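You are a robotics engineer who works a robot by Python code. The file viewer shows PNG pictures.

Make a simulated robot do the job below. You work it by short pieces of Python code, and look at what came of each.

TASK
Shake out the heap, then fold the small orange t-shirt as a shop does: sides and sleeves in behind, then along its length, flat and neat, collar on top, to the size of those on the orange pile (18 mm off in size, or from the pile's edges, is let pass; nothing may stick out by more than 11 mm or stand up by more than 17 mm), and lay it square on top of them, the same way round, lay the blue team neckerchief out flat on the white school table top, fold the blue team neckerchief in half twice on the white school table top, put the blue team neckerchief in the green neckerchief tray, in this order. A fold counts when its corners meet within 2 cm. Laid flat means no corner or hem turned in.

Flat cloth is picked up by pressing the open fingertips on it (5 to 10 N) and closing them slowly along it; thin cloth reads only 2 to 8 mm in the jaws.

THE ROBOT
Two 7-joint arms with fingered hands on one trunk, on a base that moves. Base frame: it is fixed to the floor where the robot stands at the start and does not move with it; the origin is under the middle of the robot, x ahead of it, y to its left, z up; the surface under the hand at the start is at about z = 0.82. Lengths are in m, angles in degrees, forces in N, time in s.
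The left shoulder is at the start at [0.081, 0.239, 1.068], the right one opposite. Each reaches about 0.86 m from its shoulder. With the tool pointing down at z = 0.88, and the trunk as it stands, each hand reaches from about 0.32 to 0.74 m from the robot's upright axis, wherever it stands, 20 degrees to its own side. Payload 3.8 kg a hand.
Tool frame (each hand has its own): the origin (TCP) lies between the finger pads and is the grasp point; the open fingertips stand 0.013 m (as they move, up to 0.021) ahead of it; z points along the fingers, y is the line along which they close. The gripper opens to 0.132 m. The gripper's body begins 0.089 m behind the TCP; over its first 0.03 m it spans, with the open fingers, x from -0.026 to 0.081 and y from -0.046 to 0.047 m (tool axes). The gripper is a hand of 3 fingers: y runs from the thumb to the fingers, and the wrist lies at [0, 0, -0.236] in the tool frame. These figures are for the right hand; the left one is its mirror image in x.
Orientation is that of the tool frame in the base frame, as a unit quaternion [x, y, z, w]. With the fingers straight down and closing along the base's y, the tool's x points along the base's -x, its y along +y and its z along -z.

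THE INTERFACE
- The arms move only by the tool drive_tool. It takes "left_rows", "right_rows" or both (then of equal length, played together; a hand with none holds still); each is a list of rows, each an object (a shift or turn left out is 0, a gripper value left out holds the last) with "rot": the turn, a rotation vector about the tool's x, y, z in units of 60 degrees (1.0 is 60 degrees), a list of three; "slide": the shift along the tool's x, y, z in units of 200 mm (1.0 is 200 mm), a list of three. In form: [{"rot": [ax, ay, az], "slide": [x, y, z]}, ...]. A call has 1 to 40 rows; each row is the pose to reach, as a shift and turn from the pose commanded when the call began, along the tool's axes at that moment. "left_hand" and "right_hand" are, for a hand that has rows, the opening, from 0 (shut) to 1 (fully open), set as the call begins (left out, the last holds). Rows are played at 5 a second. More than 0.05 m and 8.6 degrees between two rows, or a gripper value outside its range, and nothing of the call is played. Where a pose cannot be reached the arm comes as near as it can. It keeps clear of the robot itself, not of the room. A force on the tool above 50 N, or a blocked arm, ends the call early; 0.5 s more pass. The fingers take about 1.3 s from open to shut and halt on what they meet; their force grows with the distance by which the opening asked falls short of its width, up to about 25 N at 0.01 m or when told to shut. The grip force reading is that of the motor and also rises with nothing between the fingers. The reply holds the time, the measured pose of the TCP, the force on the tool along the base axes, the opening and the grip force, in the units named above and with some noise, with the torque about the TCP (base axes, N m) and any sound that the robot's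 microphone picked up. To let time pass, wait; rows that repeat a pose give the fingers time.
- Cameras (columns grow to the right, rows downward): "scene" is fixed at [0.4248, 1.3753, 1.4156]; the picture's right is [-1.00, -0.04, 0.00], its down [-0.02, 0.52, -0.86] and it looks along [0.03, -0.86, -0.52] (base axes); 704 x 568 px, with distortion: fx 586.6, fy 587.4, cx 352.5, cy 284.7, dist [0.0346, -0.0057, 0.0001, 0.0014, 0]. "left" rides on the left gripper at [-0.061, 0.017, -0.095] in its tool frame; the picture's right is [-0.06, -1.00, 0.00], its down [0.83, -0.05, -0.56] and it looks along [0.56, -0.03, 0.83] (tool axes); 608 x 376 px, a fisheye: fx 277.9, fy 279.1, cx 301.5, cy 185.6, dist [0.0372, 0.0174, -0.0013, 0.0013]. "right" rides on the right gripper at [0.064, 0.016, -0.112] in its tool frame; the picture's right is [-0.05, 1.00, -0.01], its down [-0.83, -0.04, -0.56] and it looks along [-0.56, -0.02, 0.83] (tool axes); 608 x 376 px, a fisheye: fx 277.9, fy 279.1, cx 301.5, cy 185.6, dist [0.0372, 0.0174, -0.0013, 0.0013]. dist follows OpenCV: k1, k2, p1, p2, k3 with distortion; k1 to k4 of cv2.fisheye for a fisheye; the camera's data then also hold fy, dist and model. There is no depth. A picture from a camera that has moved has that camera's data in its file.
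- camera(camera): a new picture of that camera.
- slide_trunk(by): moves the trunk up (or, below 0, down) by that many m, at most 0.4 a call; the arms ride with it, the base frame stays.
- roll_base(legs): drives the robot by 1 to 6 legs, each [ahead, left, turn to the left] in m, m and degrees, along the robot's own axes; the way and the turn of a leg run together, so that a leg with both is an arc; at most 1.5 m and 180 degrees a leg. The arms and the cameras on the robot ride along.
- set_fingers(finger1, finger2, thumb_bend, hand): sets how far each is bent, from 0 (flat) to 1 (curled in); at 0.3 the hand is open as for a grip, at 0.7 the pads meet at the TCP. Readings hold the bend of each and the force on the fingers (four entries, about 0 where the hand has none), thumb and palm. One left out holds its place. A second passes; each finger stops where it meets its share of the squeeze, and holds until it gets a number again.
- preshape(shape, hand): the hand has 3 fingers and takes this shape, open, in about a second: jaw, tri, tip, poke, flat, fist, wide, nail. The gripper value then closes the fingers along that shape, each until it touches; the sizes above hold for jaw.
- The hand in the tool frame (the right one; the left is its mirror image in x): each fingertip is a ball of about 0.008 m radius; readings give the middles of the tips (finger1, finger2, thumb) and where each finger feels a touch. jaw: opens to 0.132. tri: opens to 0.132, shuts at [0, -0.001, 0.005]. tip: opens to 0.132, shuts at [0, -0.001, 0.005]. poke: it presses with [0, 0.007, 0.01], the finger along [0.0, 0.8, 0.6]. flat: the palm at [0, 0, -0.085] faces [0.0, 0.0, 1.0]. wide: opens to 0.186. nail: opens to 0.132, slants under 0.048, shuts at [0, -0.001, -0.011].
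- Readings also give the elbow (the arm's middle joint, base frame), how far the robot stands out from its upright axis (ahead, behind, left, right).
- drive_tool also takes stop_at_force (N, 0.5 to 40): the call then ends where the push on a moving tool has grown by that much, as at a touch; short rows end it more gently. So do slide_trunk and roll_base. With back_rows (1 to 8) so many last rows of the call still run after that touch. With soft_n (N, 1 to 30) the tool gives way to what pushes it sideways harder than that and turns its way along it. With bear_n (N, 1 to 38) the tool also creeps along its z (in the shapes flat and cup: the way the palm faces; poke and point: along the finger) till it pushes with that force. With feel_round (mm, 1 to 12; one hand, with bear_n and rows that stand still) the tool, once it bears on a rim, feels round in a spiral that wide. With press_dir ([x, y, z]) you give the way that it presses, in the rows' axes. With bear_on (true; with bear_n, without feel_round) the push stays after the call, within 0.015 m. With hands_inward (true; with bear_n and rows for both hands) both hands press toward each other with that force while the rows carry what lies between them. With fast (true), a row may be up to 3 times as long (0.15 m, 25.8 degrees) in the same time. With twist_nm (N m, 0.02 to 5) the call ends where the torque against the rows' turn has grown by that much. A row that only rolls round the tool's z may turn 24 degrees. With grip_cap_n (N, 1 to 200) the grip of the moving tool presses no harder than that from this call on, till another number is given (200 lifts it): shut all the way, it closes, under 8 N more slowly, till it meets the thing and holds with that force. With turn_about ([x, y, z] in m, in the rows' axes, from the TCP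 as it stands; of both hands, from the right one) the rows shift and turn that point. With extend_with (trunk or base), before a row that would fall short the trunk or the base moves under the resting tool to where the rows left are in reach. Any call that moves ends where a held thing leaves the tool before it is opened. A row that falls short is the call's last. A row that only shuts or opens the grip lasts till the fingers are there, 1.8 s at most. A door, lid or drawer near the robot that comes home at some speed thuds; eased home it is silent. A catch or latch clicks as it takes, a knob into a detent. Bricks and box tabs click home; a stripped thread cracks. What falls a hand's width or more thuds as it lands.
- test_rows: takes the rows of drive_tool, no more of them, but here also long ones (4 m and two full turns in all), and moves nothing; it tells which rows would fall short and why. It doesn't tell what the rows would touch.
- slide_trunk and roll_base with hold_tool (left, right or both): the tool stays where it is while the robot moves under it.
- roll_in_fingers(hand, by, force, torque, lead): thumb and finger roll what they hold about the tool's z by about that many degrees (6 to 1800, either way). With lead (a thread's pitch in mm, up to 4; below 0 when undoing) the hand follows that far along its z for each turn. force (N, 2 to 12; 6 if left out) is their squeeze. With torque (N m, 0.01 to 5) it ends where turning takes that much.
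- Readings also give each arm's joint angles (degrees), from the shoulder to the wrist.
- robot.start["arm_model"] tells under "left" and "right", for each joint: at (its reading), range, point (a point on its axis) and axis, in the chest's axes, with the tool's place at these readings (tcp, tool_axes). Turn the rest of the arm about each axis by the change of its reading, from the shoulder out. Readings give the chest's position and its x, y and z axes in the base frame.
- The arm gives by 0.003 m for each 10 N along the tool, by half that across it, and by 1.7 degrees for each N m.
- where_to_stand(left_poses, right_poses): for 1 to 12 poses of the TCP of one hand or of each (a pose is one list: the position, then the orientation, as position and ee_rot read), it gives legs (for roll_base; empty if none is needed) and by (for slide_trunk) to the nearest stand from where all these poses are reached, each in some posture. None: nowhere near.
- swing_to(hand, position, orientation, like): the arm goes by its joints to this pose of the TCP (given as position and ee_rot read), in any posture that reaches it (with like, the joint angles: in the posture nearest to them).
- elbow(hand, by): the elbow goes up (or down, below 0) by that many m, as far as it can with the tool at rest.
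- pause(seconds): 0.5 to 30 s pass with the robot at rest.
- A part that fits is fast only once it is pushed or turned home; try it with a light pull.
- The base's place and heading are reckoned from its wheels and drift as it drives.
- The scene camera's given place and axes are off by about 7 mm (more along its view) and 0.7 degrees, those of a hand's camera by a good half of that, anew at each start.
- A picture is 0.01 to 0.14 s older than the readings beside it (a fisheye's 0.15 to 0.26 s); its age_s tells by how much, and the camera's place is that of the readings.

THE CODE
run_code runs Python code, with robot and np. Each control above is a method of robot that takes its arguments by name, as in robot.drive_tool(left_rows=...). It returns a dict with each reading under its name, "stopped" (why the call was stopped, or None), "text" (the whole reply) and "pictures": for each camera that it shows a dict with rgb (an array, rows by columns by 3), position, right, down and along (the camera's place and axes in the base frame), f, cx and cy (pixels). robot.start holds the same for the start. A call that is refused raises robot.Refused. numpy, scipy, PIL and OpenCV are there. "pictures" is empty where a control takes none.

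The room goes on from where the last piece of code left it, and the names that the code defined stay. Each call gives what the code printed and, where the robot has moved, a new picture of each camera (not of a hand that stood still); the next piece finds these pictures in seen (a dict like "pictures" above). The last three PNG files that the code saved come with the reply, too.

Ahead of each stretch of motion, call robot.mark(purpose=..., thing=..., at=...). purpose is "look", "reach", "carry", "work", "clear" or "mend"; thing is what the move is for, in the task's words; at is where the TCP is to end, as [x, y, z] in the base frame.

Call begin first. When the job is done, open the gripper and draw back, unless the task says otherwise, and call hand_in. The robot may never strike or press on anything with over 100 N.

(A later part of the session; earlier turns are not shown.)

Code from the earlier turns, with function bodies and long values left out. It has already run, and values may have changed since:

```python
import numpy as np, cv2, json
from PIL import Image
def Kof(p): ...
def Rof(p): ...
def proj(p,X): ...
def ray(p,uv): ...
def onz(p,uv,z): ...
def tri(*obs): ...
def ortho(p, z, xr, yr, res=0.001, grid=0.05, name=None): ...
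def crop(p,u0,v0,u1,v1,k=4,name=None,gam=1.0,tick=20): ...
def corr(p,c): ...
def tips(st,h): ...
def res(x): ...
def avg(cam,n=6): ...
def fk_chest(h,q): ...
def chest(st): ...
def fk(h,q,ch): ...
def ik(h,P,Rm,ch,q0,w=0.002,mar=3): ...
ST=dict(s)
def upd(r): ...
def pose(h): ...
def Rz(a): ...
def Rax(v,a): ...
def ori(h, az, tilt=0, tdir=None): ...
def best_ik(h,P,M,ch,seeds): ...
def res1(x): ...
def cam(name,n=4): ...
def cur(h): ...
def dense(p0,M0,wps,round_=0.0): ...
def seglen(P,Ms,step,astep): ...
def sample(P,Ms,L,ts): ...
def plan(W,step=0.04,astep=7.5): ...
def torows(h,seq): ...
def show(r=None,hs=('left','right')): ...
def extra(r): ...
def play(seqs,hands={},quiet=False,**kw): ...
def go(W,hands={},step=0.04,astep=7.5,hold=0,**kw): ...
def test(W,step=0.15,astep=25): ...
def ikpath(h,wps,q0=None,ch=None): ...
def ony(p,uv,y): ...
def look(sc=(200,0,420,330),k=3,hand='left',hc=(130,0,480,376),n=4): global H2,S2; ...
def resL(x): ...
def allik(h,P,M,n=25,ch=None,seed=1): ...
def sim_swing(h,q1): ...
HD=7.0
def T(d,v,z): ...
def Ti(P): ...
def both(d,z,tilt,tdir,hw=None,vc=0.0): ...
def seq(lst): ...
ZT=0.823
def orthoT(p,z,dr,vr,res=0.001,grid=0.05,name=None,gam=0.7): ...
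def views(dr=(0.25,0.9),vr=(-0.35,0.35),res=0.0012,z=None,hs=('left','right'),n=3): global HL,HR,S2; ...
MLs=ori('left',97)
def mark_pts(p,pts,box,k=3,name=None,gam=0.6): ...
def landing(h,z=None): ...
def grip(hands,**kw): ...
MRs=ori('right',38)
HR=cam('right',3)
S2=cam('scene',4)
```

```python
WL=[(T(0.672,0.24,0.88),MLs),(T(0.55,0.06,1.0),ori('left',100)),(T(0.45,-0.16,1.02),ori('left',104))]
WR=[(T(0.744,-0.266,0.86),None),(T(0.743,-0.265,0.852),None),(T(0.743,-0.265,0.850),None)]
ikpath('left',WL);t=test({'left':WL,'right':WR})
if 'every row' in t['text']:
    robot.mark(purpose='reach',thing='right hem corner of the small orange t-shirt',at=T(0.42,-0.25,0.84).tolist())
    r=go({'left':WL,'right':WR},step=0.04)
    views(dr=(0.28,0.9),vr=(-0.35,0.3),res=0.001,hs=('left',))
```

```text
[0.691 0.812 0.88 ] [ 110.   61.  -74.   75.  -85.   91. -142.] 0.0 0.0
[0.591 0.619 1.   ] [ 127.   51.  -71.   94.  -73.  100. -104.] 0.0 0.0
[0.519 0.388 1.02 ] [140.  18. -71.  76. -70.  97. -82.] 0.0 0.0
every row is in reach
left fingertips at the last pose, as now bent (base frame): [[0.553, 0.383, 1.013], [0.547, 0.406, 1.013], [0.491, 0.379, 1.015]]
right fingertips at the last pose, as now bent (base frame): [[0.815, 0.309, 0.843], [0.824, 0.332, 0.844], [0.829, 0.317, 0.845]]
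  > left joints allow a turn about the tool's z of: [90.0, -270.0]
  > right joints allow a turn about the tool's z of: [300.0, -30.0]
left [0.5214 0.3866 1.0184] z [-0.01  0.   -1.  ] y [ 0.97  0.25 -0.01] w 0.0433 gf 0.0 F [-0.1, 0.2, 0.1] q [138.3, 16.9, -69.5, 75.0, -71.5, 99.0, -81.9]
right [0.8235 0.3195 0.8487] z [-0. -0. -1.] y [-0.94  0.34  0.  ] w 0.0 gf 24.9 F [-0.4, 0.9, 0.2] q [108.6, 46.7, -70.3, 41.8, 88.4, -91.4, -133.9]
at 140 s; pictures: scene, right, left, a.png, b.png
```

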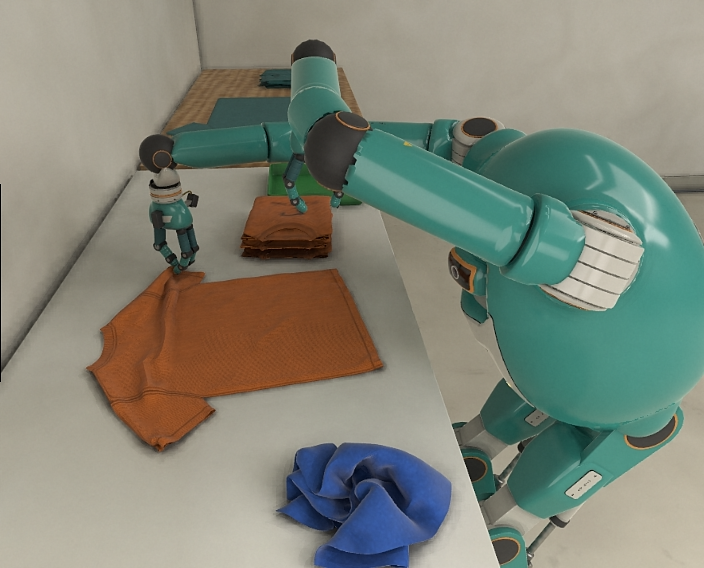

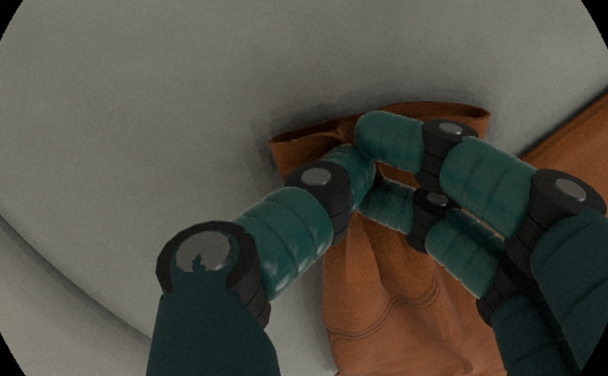

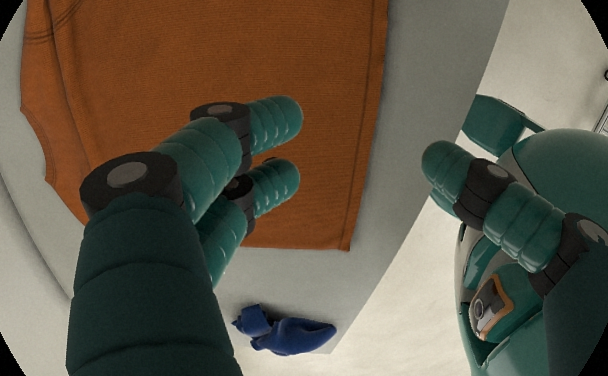

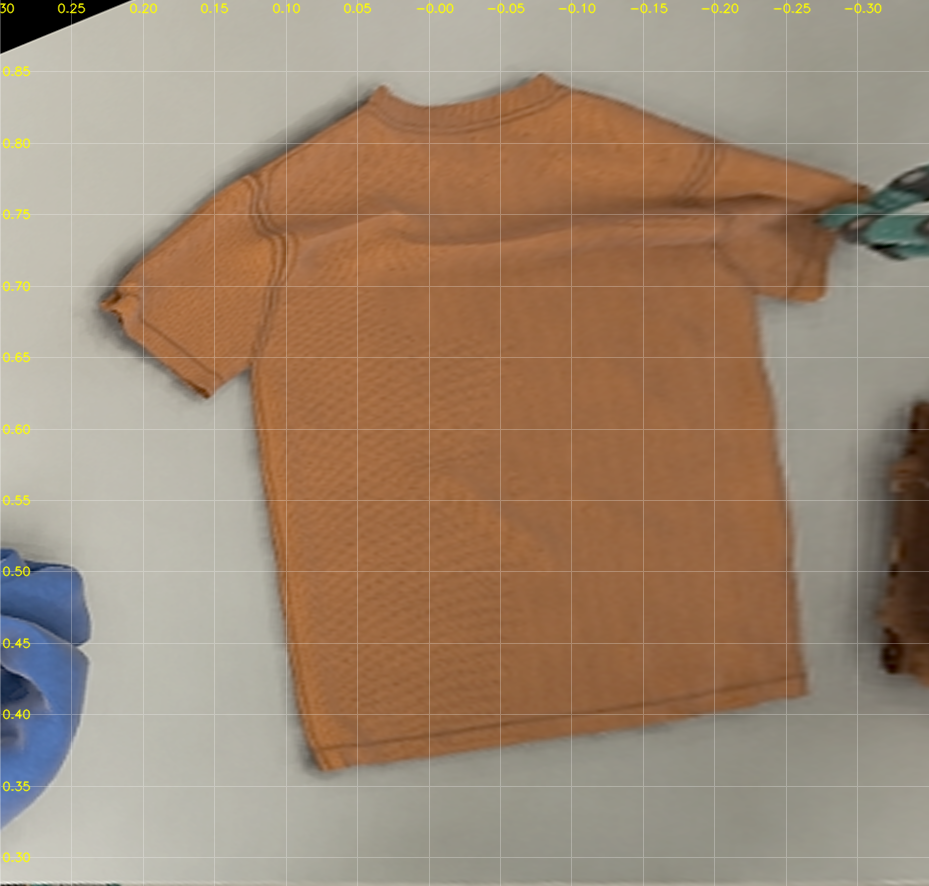

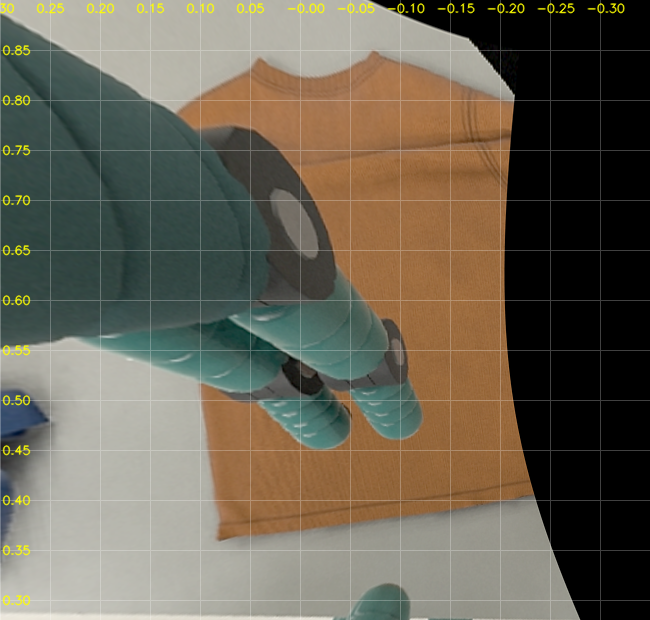

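```python
def uvec(a): return np.array([np.cos(np.radians(a)),np.sin(np.radians(a))])
A=uvec(8.5);B=uvec(98.5)
c=np.array([0.413,-0.265]);g=c+0.038*A+0.019*B
MLh=ori('left',97+8.5)
r=go({'left':[(T(*g,0.885),MLh)]},{'left':0.036},step=0.03)
HL=cam('left',3);S2=cam('scene',3)
def landT(p,h,dr,vr,res=0.0004,name=None,z=None,gam=0.6):
    im=orthoT(p,z or ZT+0.004,dr,vr,res,0.02,gam=gam)
    for t in tips(ST,h):
        d,v,_=Ti(t);cv2.circle(im,(int((vr[1]-v)/res),int((dr[1]-d)/res)),int(0.008/res),(255,0,255),1)
    if name: Image.fromarray(im).save(name)
    return im
Image.fromarray(np.hstack([landT(HL,'left',(0.36,0.56),(-0.32,-0.14)),landT(S2,'left',(0.36,0.56),(-0.32,-0.14))])).save('a.png')
```

```text
off target left [ 0.002  -0.0394 -0.0669] 0.8984092341458177
  > left hand out of reach, approached as far as the arm can: row 4 (row 4: the arm would meet the other arm; short by 0.027 m and 0.0 degrees)
  > left joints allow a turn about the tool's z of: [0.0, -280.0]
left [0.5246 0.3474 0.9519] z [-0.01  0.   -1.  ] y [ 0.97  0.25 -0.01] w 0.0361 gf 0.0 F [-0.3, -0.1, 0.1] q [134.4, 9.3, -73.5, 70.3, -76.2, 93.4, -81.6]
at 141 s; pictures: scene, left, a.png
```

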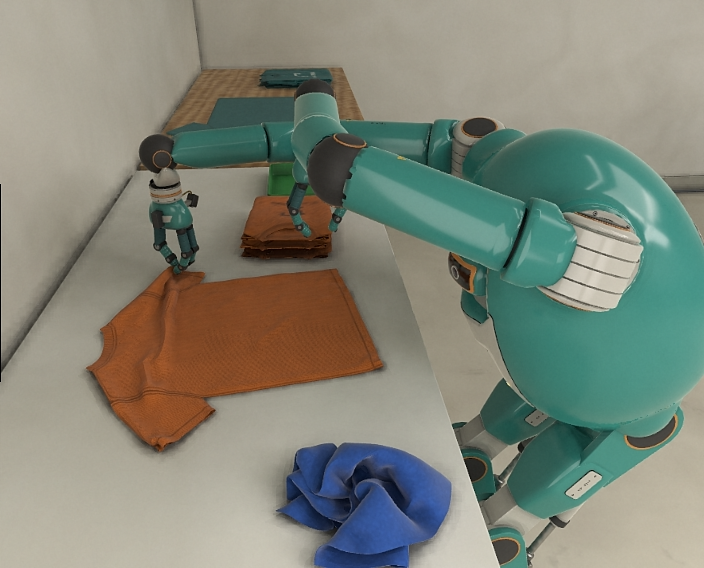

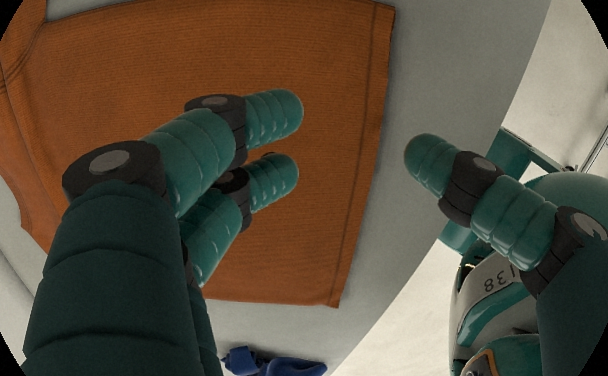

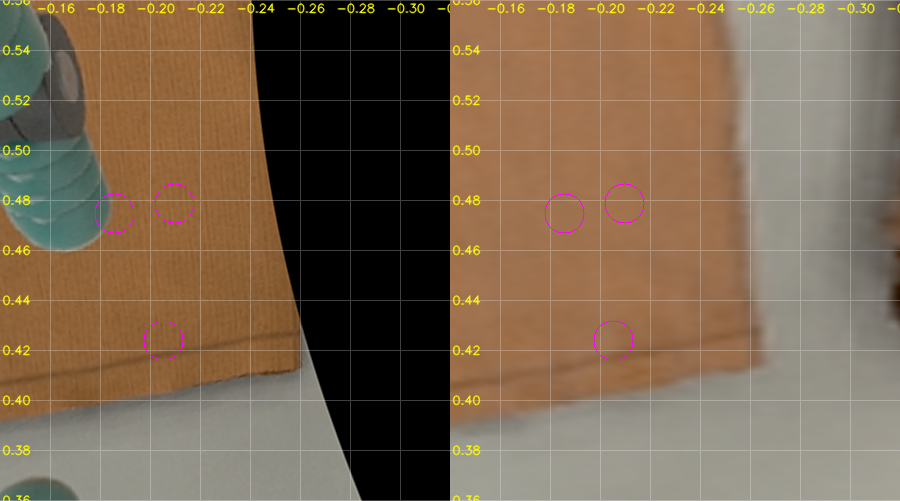

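```python
print(ST['right_elbow'],Ti(ST['right_elbow']))
def tt(W,step=0.05,astep=10):
    q=plan(W,step,astep);r=robot.test_rows(**{h+'_rows':torows(h,v) for h,v in q.items()});l=r['text'].split('\n');return [x for x in l if 'fingertips at' not in x]
for az,tl in[(105.5,0),(105.5,8),(105.5,15),(105.5,22),(195.5,0),(285.5,0)]:
    M=ori('left',az,tl,-75)
    wp=[(T(0.448,-0.2,0.95),ori('left',(105.5+az)/2)),(T(0.448,-0.2,0.93),M),(T(*g,0.87),M),(T(*g,0.838),M)]
    print(az,tl,tt({'left':wp},0.05,20))
```

```text
[0.544, 0.2161, 1.0802] [ 0.4539 -0.3339  1.0802]
105.5 0 ['left hand would fall short: row 1, 2, 3 (row 1: the arm would meet the other arm; short by 0.038 m and 1.0 degrees; another posture of the arm reaches the last pose; with extend_with the robot looks for a place from which the rows are in reach)']
105.5 8 ['left hand would fall short: row 2 (row 2: the arm would meet the other arm; short by 0.028 m and 0.0 degrees; another posture of the arm reaches the last pose; with extend_with the robot looks for a place from which the rows are in reach)']
105.5 15 ['every row is in reach']
105.5 22 ['every row is in reach']
195.5 0 ['every row is in reach']
285.5 0 ['left hand would fall short: row 10 (row 10: the arm would meet the other arm; short by 0.008 m and 183.0 degrees; another posture of the arm reaches the last pose; with extend_with the robot looks for a place from which the rows are in reach)']
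at 141 s; pictures: scene
```

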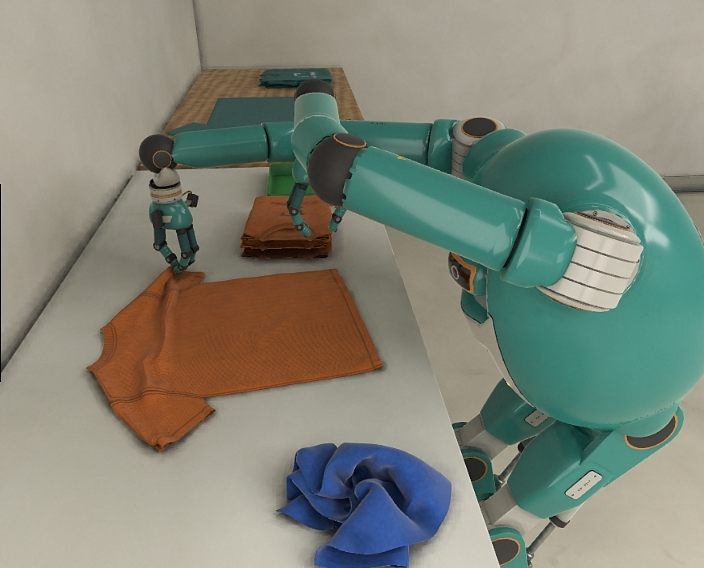

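```python
robot.mark(purpose='work',thing='slide the t-shirt square and smooth the ridge',at=T(0.373,-0.126,0.838).tolist())
W={'left':[(T(0.45,-0.19,0.93),MLh),(T(0.45,-0.19,0.842),MLh)]};print(tt(W))
r=go(W,step=0.025,quiet=True)
r=play({'left':[cur('left')]*5},bear_n=4)
zl=pose('left')[0][2]-0.001
W={'left':[(T(0.373,-0.126,zl),ori('left',97))],'right':[(T(0.665,-0.25,0.85),ori('right',62))]};t=tt(W);print(t)
if 'every' in t[0]:
    r=go(W,step=0.012)
    views(dr=(0.28,0.9),vr=(-0.35,0.3),res=0.001,hs=())
```

```text
['every row is in reach']
  > left joints allow a turn about the tool's z of: [90.0, -250.0]
  > left joints allow a turn about the tool's z of: [90.0, -250.0]
left [0.523  0.3583 0.8366] z [ 0.  0. -1.] y [0.96 0.27 0.  ] w 0.0372 gf 0.0 F [-0.4, -0.3, 2.7] q [125.0, 9.1, -82.4, 77.3, -83.5, 82.6, -77.1]
['every row is in reach']
  > left joints allow a turn about the tool's z of: [100.0, -240.0]
  > right joints allow a turn about the tool's z of: [280.0, -60.0]
left [0.4396 0.4124 0.837 ] z [ 0. -0. -1.] y [0.99 0.12 0.  ] w 0.037 gf 0.1 F [1.3, 0.4, 5.2] q [124.0, 18.5, -82.4, 104.8, -86.0, 81.0, -67.7]
right [0.7435 0.3251 0.8496] z [-0. -0. -1.] y [-0.89  0.46  0.  ] w 0.0 gf 24.4 F [-0.1, 0.3, 0.2] q [103.4, 61.6, -69.0, 77.0, 91.0, -90.6, -106.6]
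at 147 s; pictures: scene, right, left, a.png
```

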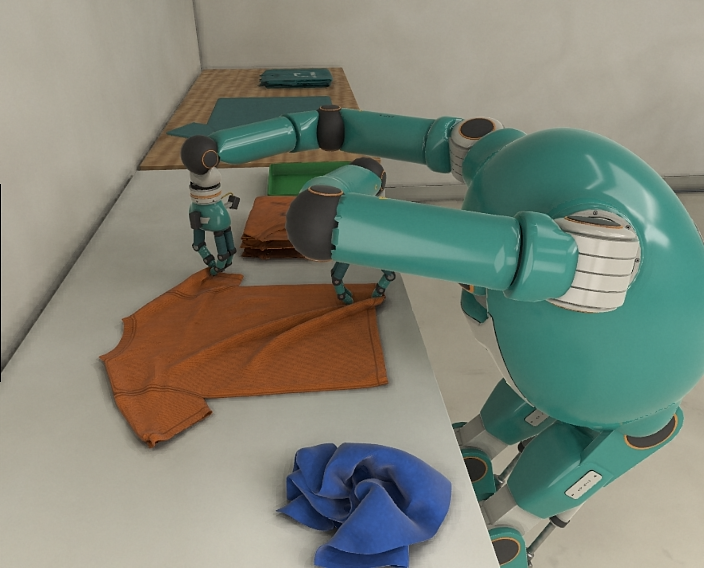

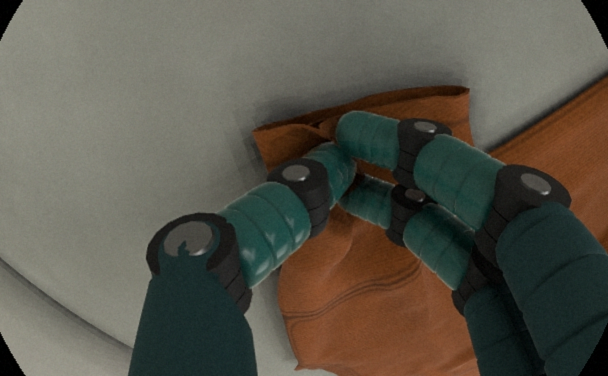

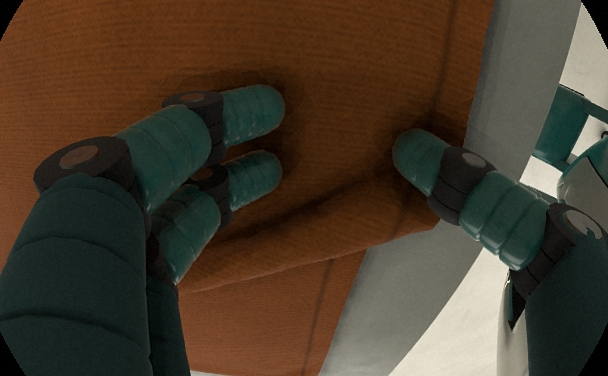

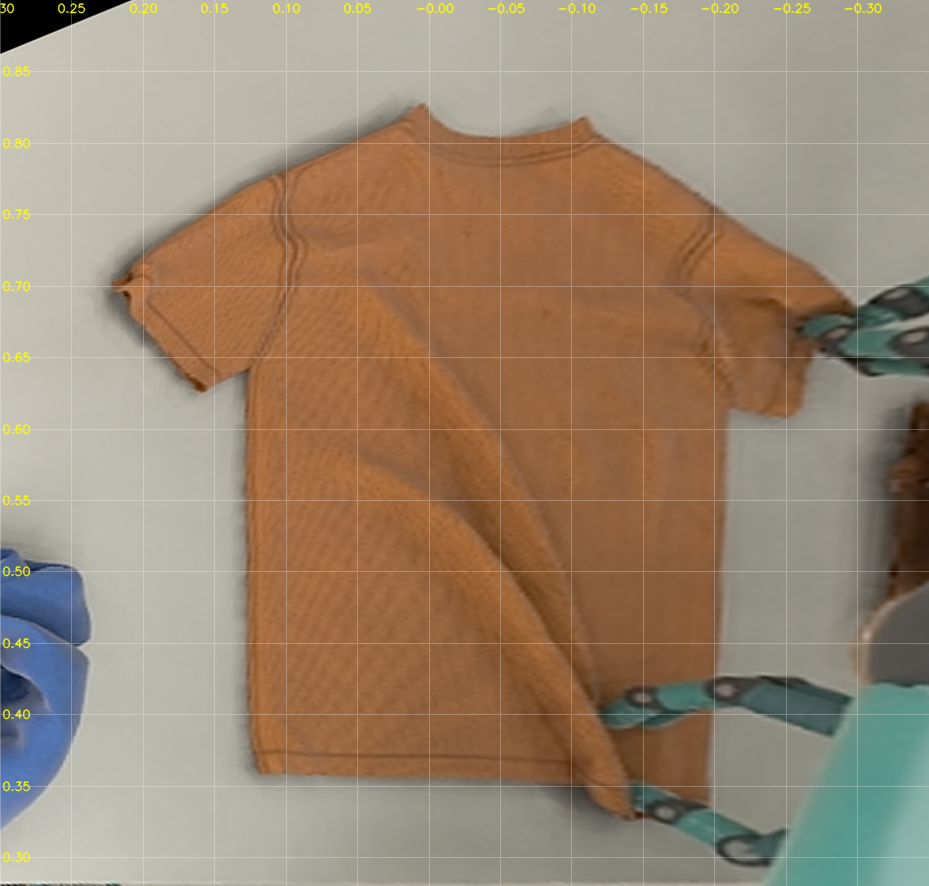

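```python
robot.mark(purpose='clear',thing='right sleeve and hem of the t-shirt',at=T(0.66,-0.25,0.90).tolist())
r=go({'right':[(T(0.668,-0.258,0.843),None)]},step=0.01,quiet=True)
r=go({'left':[(T(0.373,-0.126,0.85),None)],'right':[(T(0.669,-0.259,0.846),None)]},{'right':0.036},step=0.006,quiet=True)
WL=[(T(0.375,-0.125,0.89),None),(T(0.50,0.08,0.96),None),(T(0.68,0.19,0.94),ori('left',97))]
WR=[(T(0.67,-0.26,0.89),None),(T(0.55,-0.17,0.97),ori('right',0)),(T(0.41,0.07,0.95),ori('right',-83))]
t=tt({'left':WL,'right':WR});print(t)
if 'every' in t[0]:
    robot.mark(purpose='reach',thing='left sleeve and left hem corner of the t-shirt',at=T(0.395,0.10,0.84).tolist())
    r=go({'left':WL,'right':WR},step=0.04,astep=8)
    views(dr=(0.28,0.9),vr=(-0.35,0.3),res=0.001)
```

```text
> right joints allow a turn about the tool's z of: [280.0, -60.0]
  > left joints allow a turn about the tool's z of: [100.0, -270.0]
  > right joints allow a turn about the tool's z of: [280.0, -60.0]
['every row is in reach']
  > left joints allow a turn about the tool's z of: [30.0, -310.0]
  > right joints allow a turn about the tool's z of: [90.0, -280.0]
left [0.7048 0.7641 0.9398] z [ 0.  0. -1.] y [0.99 0.12 0.  ] w 0.0353 gf 0.0 F [0.2, -0.2, 0.5] q [118.2, 54.9, -75.1, 68.8, -82.2, 96.2, -139.5]
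right [0.4517 0.6116 0.9507] z [-0.  0. -1.] y [0.99 0.12 0.  ] w 0.0372 gf 0.0 F [3.0, -7.5, -0.7] q [132.7, 33.2, -75.8, 107.2, 108.3, -87.2, 103.2]
at 153 s; pictures: scene, right, left, a.png, b.png
```

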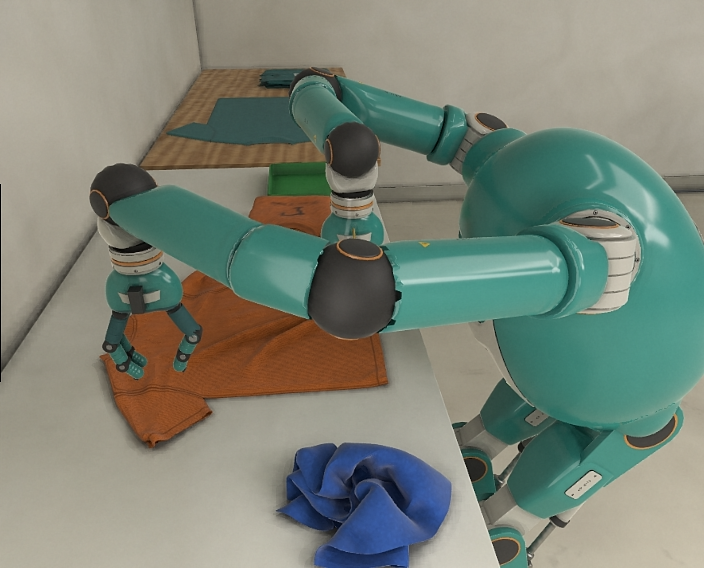

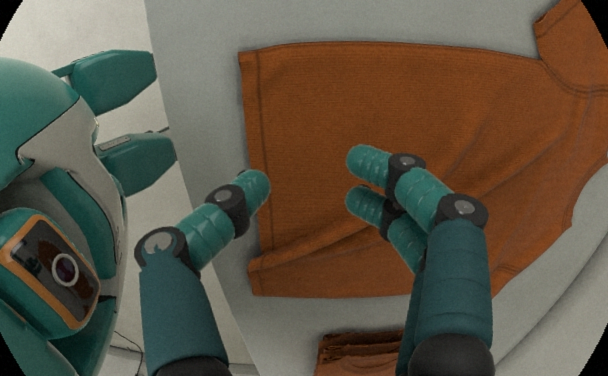

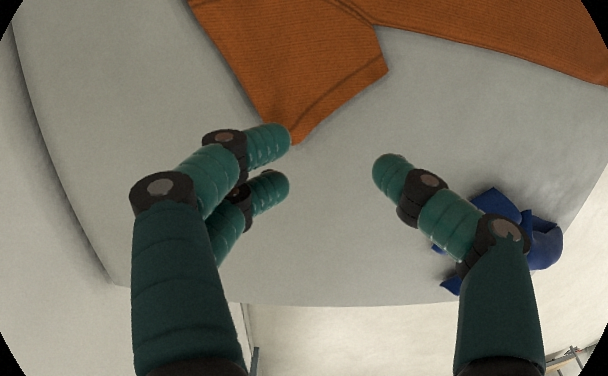

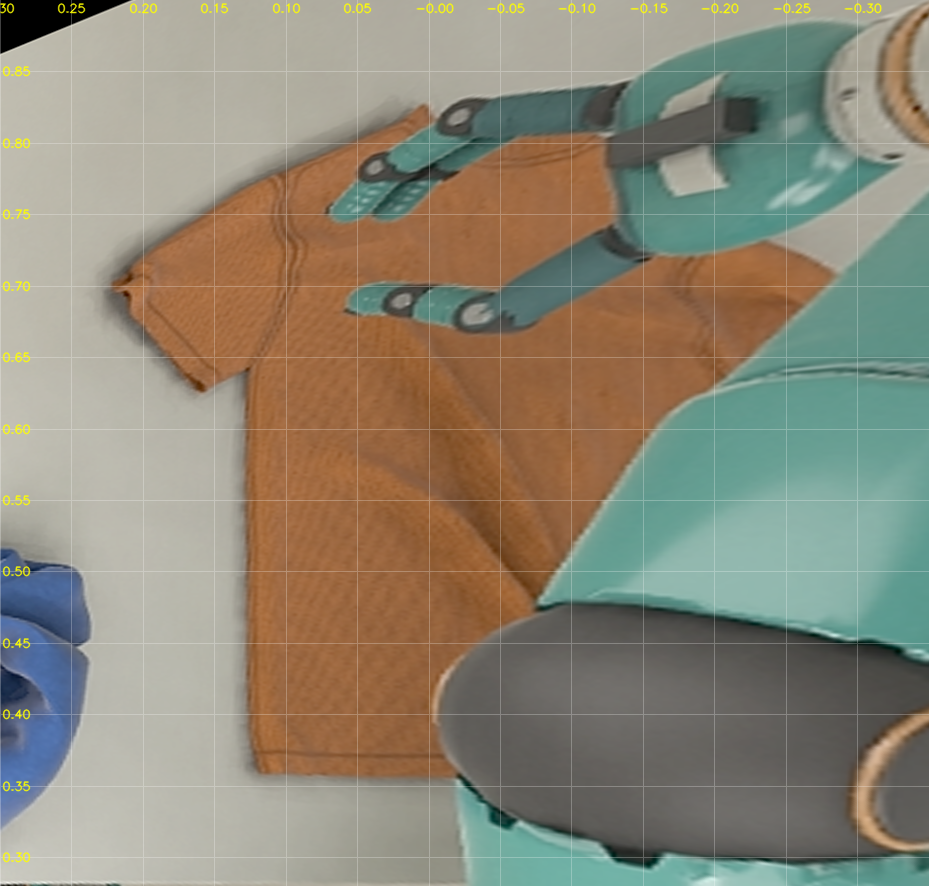

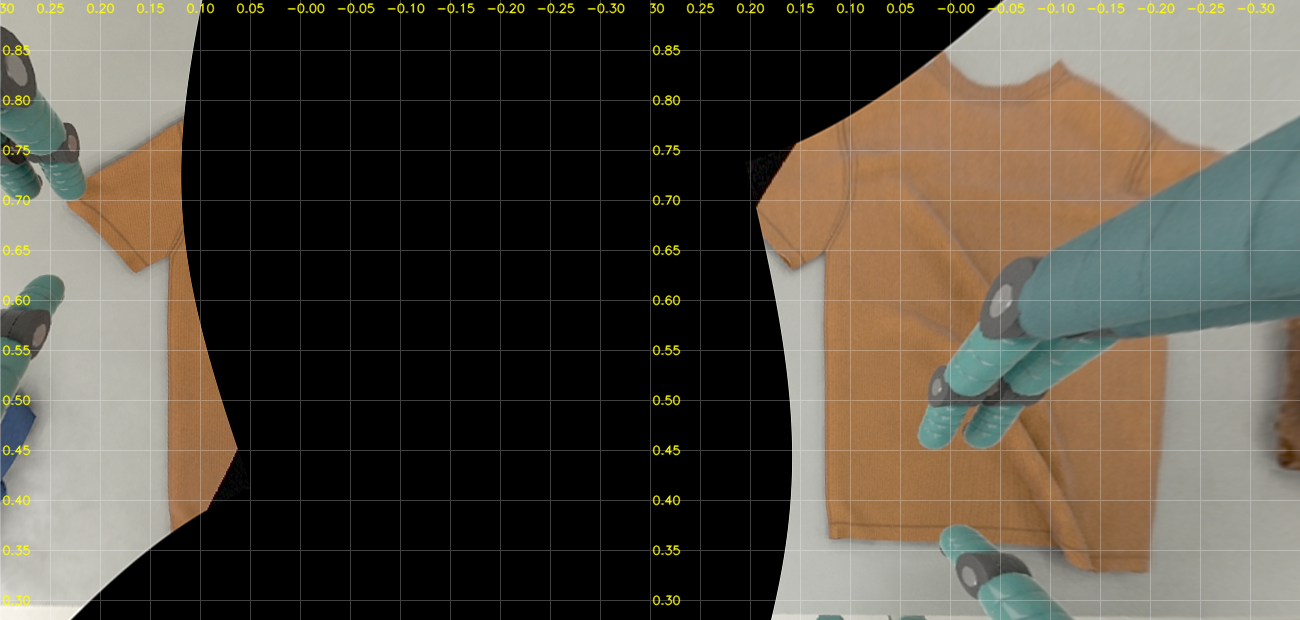

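```python
def level(M,a=1.5): return M@Rax([1,0,0],-a)   # brings the thumb tip level with the finger tips
MLs=level(ori('left',97+12));MRh=level(ori('right',-83))
for M in(MLs,MRh): print((M@np.array([[0,0.027,0.0055],[0,-0.027,0.004]]).T)[2])
gl=(0.692,0.186);gr=(0.398,0.103)
W={'left':[(T(*gl,0.87),MLs),(T(*gl,0.841),MLs)],'right':[(T(*gr,0.87),MRh),(T(*gr,0.841),MRh)]};print(tt(W))
r=go(W,step=0.02,quiet=True)
r=play({h:[cur(h)]*6 for h in W},bear_n=6)
HL=cam('left',2);HR=cam('right',2)
a=np.hstack([crop(HL,180,40,460,260,2,None,0.6),crop(HR,180,40,460,260,2,None,0.55)])
r=play({h:[cur(h)]*12 for h in W},{'left':0,'right':0},bear_n=6,grip_cap_n=7)
print(ST['left_fingertips'],ST['right_fingertips'])
HL=cam('left',2);HR=cam('right',2)
b=np.hstack([crop(HL,180,40,460,260,2,None,0.6),crop(HR,180,40,460,260,2,None,0.55)])
Image.fromarray(np.vstack([a,b])).save('a.png')
```

```text
[-0.0048 -0.0047]
[-0.0048 -0.0047]
['every row is in reach']
  > left joints allow a turn about the tool's z of: [40.0, -300.0]
  > right joints allow a turn about the tool's z of: [60.0, -280.0]
  > left joints allow a turn about the tool's z of: [40.0, -300.0]
  > right joints allow a turn about the tool's z of: [60.0, -280.0]
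left [0.7177 0.7611 0.8367] z [ 0.03  0.01 -1.  ] y [0.95 0.32 0.03] w 0.0376 gf 0.0 F [0.0, 0.9, 5.2] q [109.3, 51.9, -77.5, 68.8, -87.6, 85.2, -127.3]
right [0.4348 0.643  0.8383] z [ 0.02  0.01 -1.  ] y [0.99 0.12 0.02] w 0.0363 gf 0.1 F [2.8, -8.8, 6.3] q [125.3, 23.4, -85.2, 106.2, 95.1, -78.2, 109.0]
  > left joints allow a turn about the tool's z of: [40.0, -300.0]
  > right joints allow a turn about the tool's z of: [60.0, -280.0]
left [0.7179 0.7605 0.8379] z [ 0.03  0.01 -1.  ] y [0.95 0.32 0.03] w 0.0 gf 6.5 F [-0.1, -0.4, 4.9] q [109.4, 52.0, -77.5, 69.1, -87.6, 85.1, -127.1]
right [0.4349 0.6435 0.8387] z [ 0.02  0.01 -1.  ] y [0.99 0.12 0.02] w 0.0 gf 6.7 F [2.7, -8.7, 5.3] q [125.4, 23.3, -85.2, 106.3, 94.9, -78.2, 109.2]
[[-0.0121, 0.0061, 0.0058], [0.0125, 0.005, 0.0065], [-0.0004, -0.0115, 0.0049]] [[0.0123, 0.0051, 0.0063], [-0.012, 0.0056, 0.0051], [0.0002, -0.009, 0.0039]]
at 159 s; pictures: scene, right, left, a.png
```

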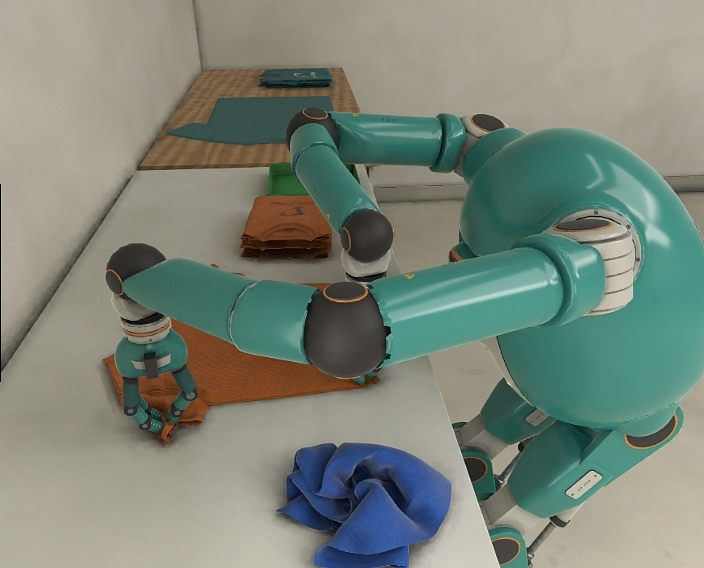

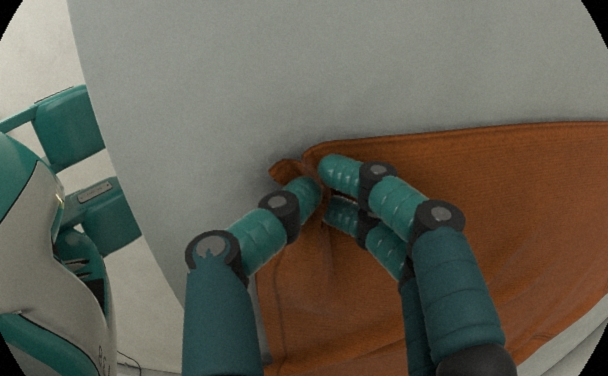

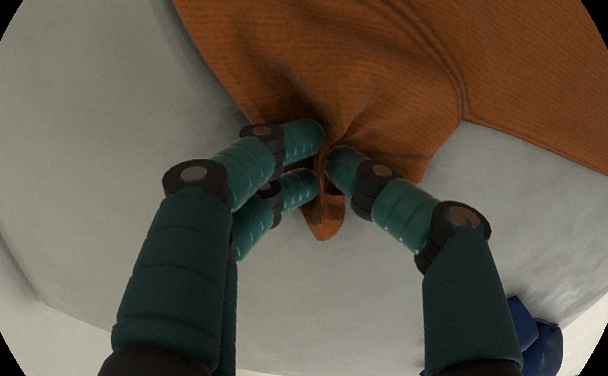

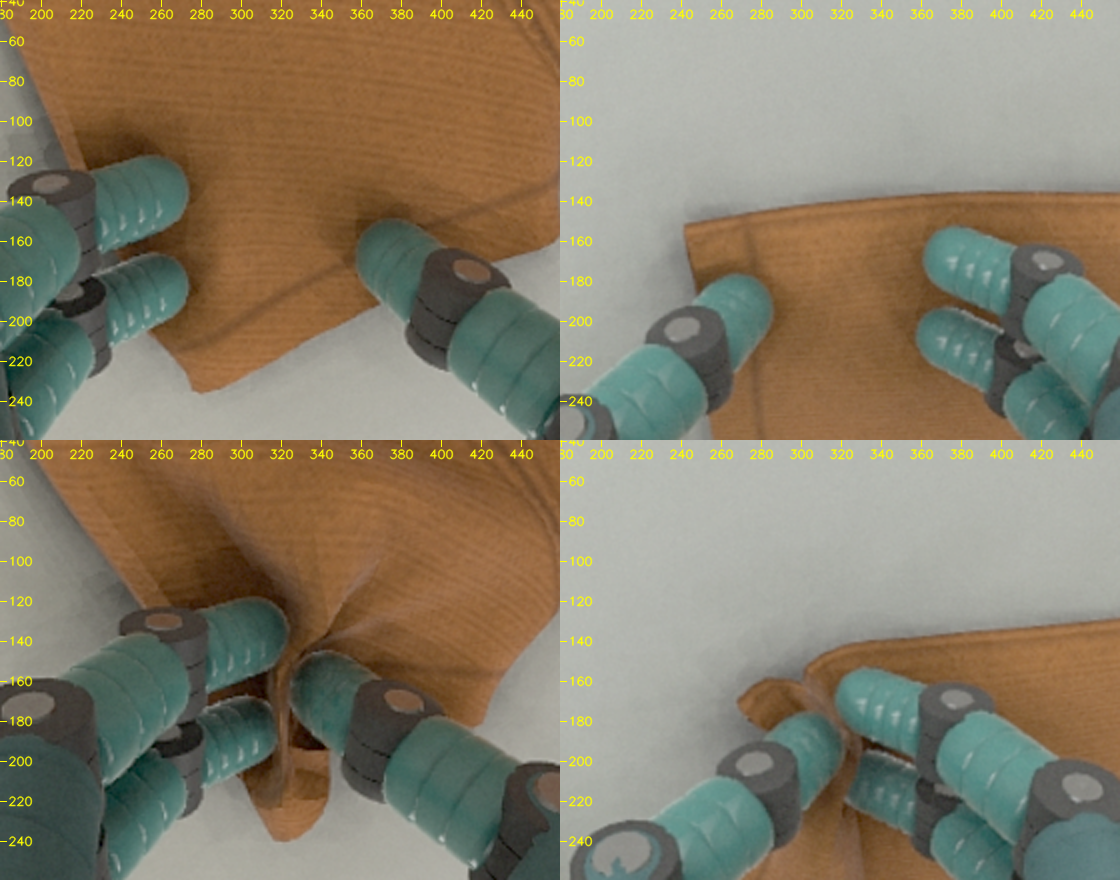

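```python
robot.mark(purpose='work',thing='smooth the t-shirt and fold its left side in',at=T(0.69,-0.05,0.85).tolist())
W={'left':[(T(0.690,0.188,0.848),MLs),(T(0.682,0.198,0.85),MLs)],'right':[(T(0.396,0.108,0.848),MRh),(T(0.384,0.138,0.85),MRh)]}
r=go(W,step=0.008,grip_cap_n=20)
views(dr=(0.28,0.9),vr=(-0.35,0.3),res=0.001)
```

```text
> left joints allow a turn about the tool's z of: [40.0, -300.0]
  > right joints allow a turn about the tool's z of: [60.0, -280.0]
left [0.7059 0.7718 0.8463] z [ 0.02  0.02 -1.  ] y [0.94 0.33 0.03] w 0.0 gf 20.0 F [-0.1, -0.2, 0.1] q [109.5, 55.0, -77.2, 72.9, -87.2, 86.3, -125.7]
right [0.4173 0.6761 0.8466] z [ 0.03 -0.   -1.  ] y [0.99 0.12 0.03] w 0.0 gf 19.9 F [2.8, -8.1, -1.4] q [127.4, 16.8, -83.8, 100.9, 96.1, -80.0, 110.6]
at 161 s; pictures: scene, right, left, a.png, b.png
```

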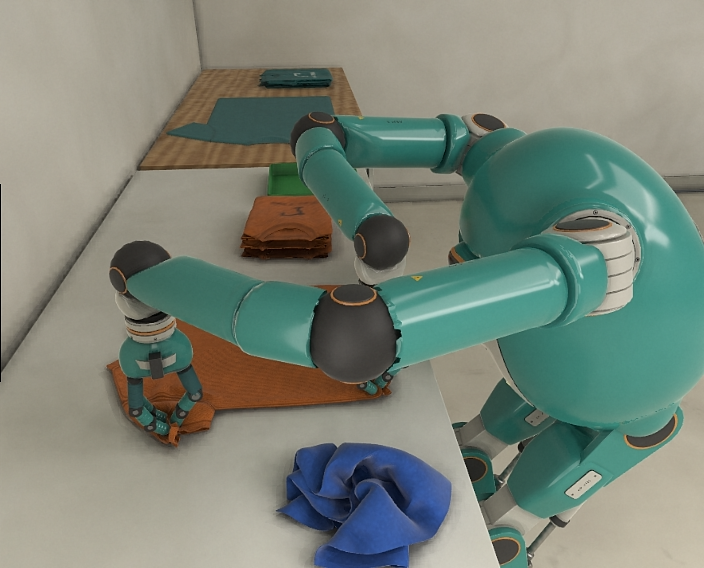

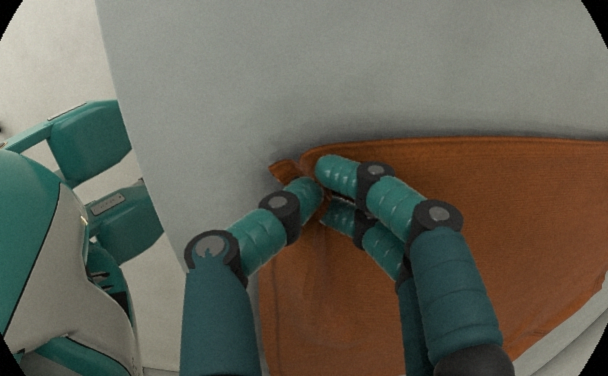

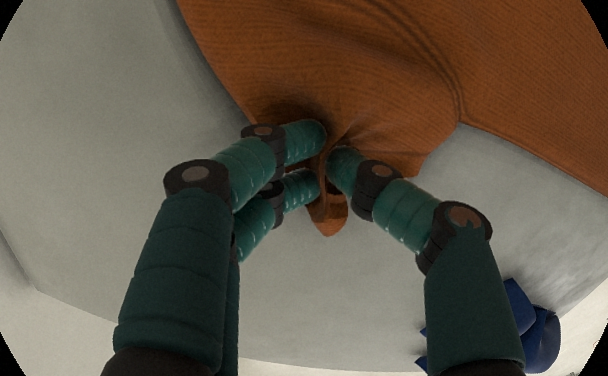

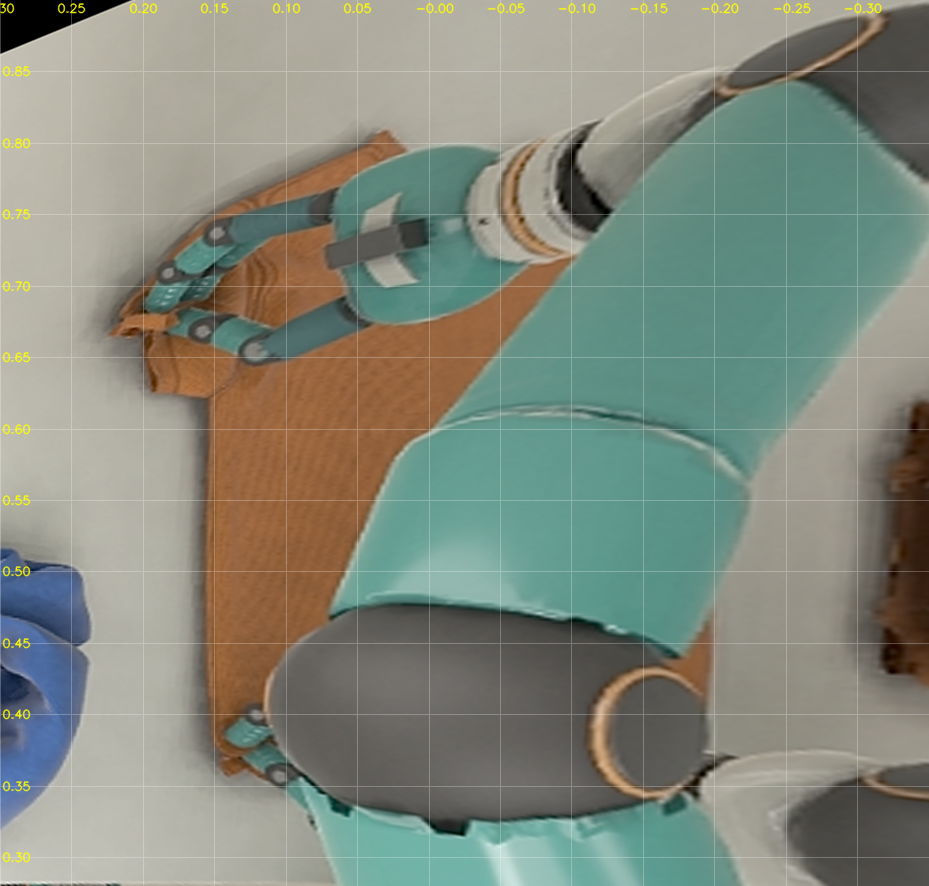

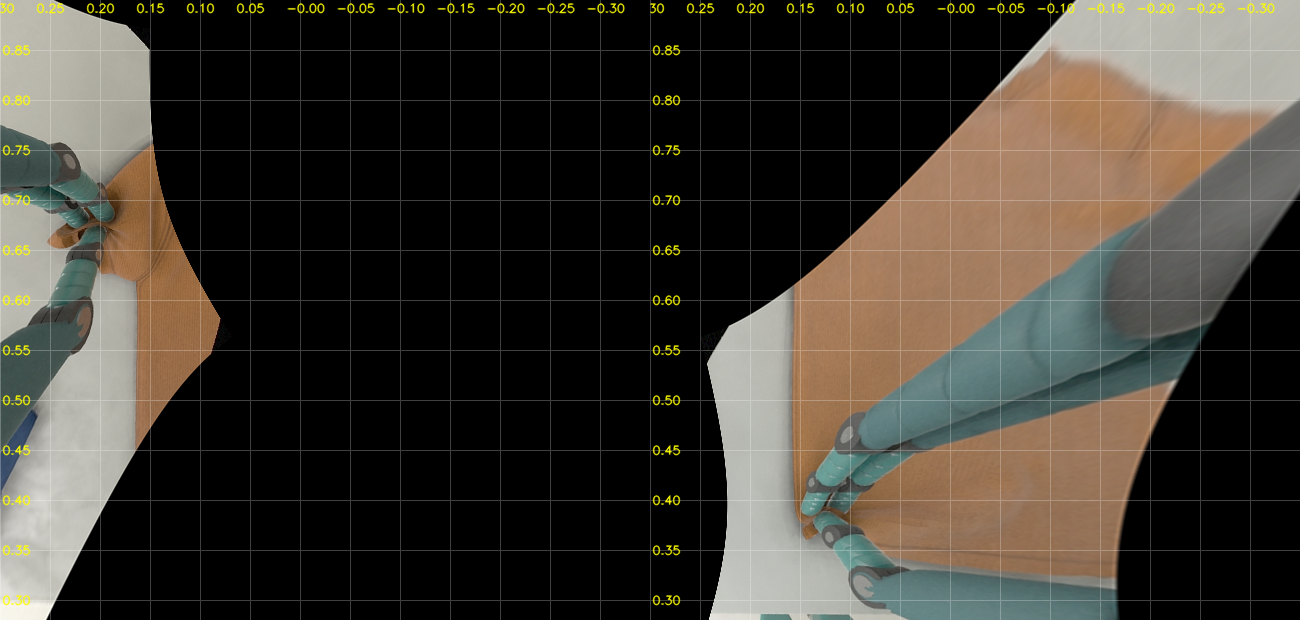

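```python
CMD={'left':None,'right':None}
_play=play
def play(seqs,hands={},quiet=False,**kw):
    r=_play(seqs,hands,quiet,**kw);CMD['left']=CMD['right']=None;return r
DV=np.array([np.cos(np.radians(HD)),np.sin(np.radians(HD)),0]);VV=np.array([-DV[1],DV[0],0])
def arc(d,v0,v1,z0,z1,H,th):
    c=np.cos(np.radians(th));return T(d,(v0+v1)/2+(v0-v1)/2*c,z0+(z1-z0)*th/180+H*np.sin(np.radians(th)))
ths=np.arange(15,151,15)
WL=[(arc(0.682,0.198,-0.035,0.846,0.856,0.092,t),MLs) for t in ths]
WR=[(arc(0.384,0.138,0.022,0.846,0.850,0.042,t),Rax(DV,55*t/180)@MRh) for t in ths]
print(WR[-1][1][:,2]@VV)
t=tt({'left':WL+[(T(0.682,-0.045,0.856),MLs)],'right':WR+[(T(0.384,0.015,0.85),Rax(DV,55)@MRh)]});print(t)
if 'every' in t[0]:
    r=go({'left':WL,'right':WR},step=0.02,astep=6)
    views(dr=(0.28,0.9),vr=(-0.3,0.25),res=0.001);crop(S2,90,260,430,440,3,'c.png',0.75,20)
```

```text
0.7170702742138644
['every row is in reach']
  > left joints allow a turn about the tool's z of: [50.0, -290.0]
  > right joints allow a turn about the tool's z of: [70.0, -360.0]
left [0.7318 0.5569 0.9011] z [ 0.02  0.01 -1.  ] y [0.94 0.33 0.02] w 0.0 gf 19.9 F [-0.3, 0.2, -0.3] q [122.1, 23.8, -76.2, 47.2, -86.1, 92.8, -118.0]
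right [0.4305 0.5679 0.8698] z [-0.06  0.72 -0.7 ] y [0.99 0.1  0.02] w 0.0 gf 19.7 F [4.2, -7.3, -0.8] q [98.0, 65.5, -75.3, 142.5, 67.9, -40.2, 106.9]
at 165 s; pictures: scene, right, left, a.png, b.png, c.png
```

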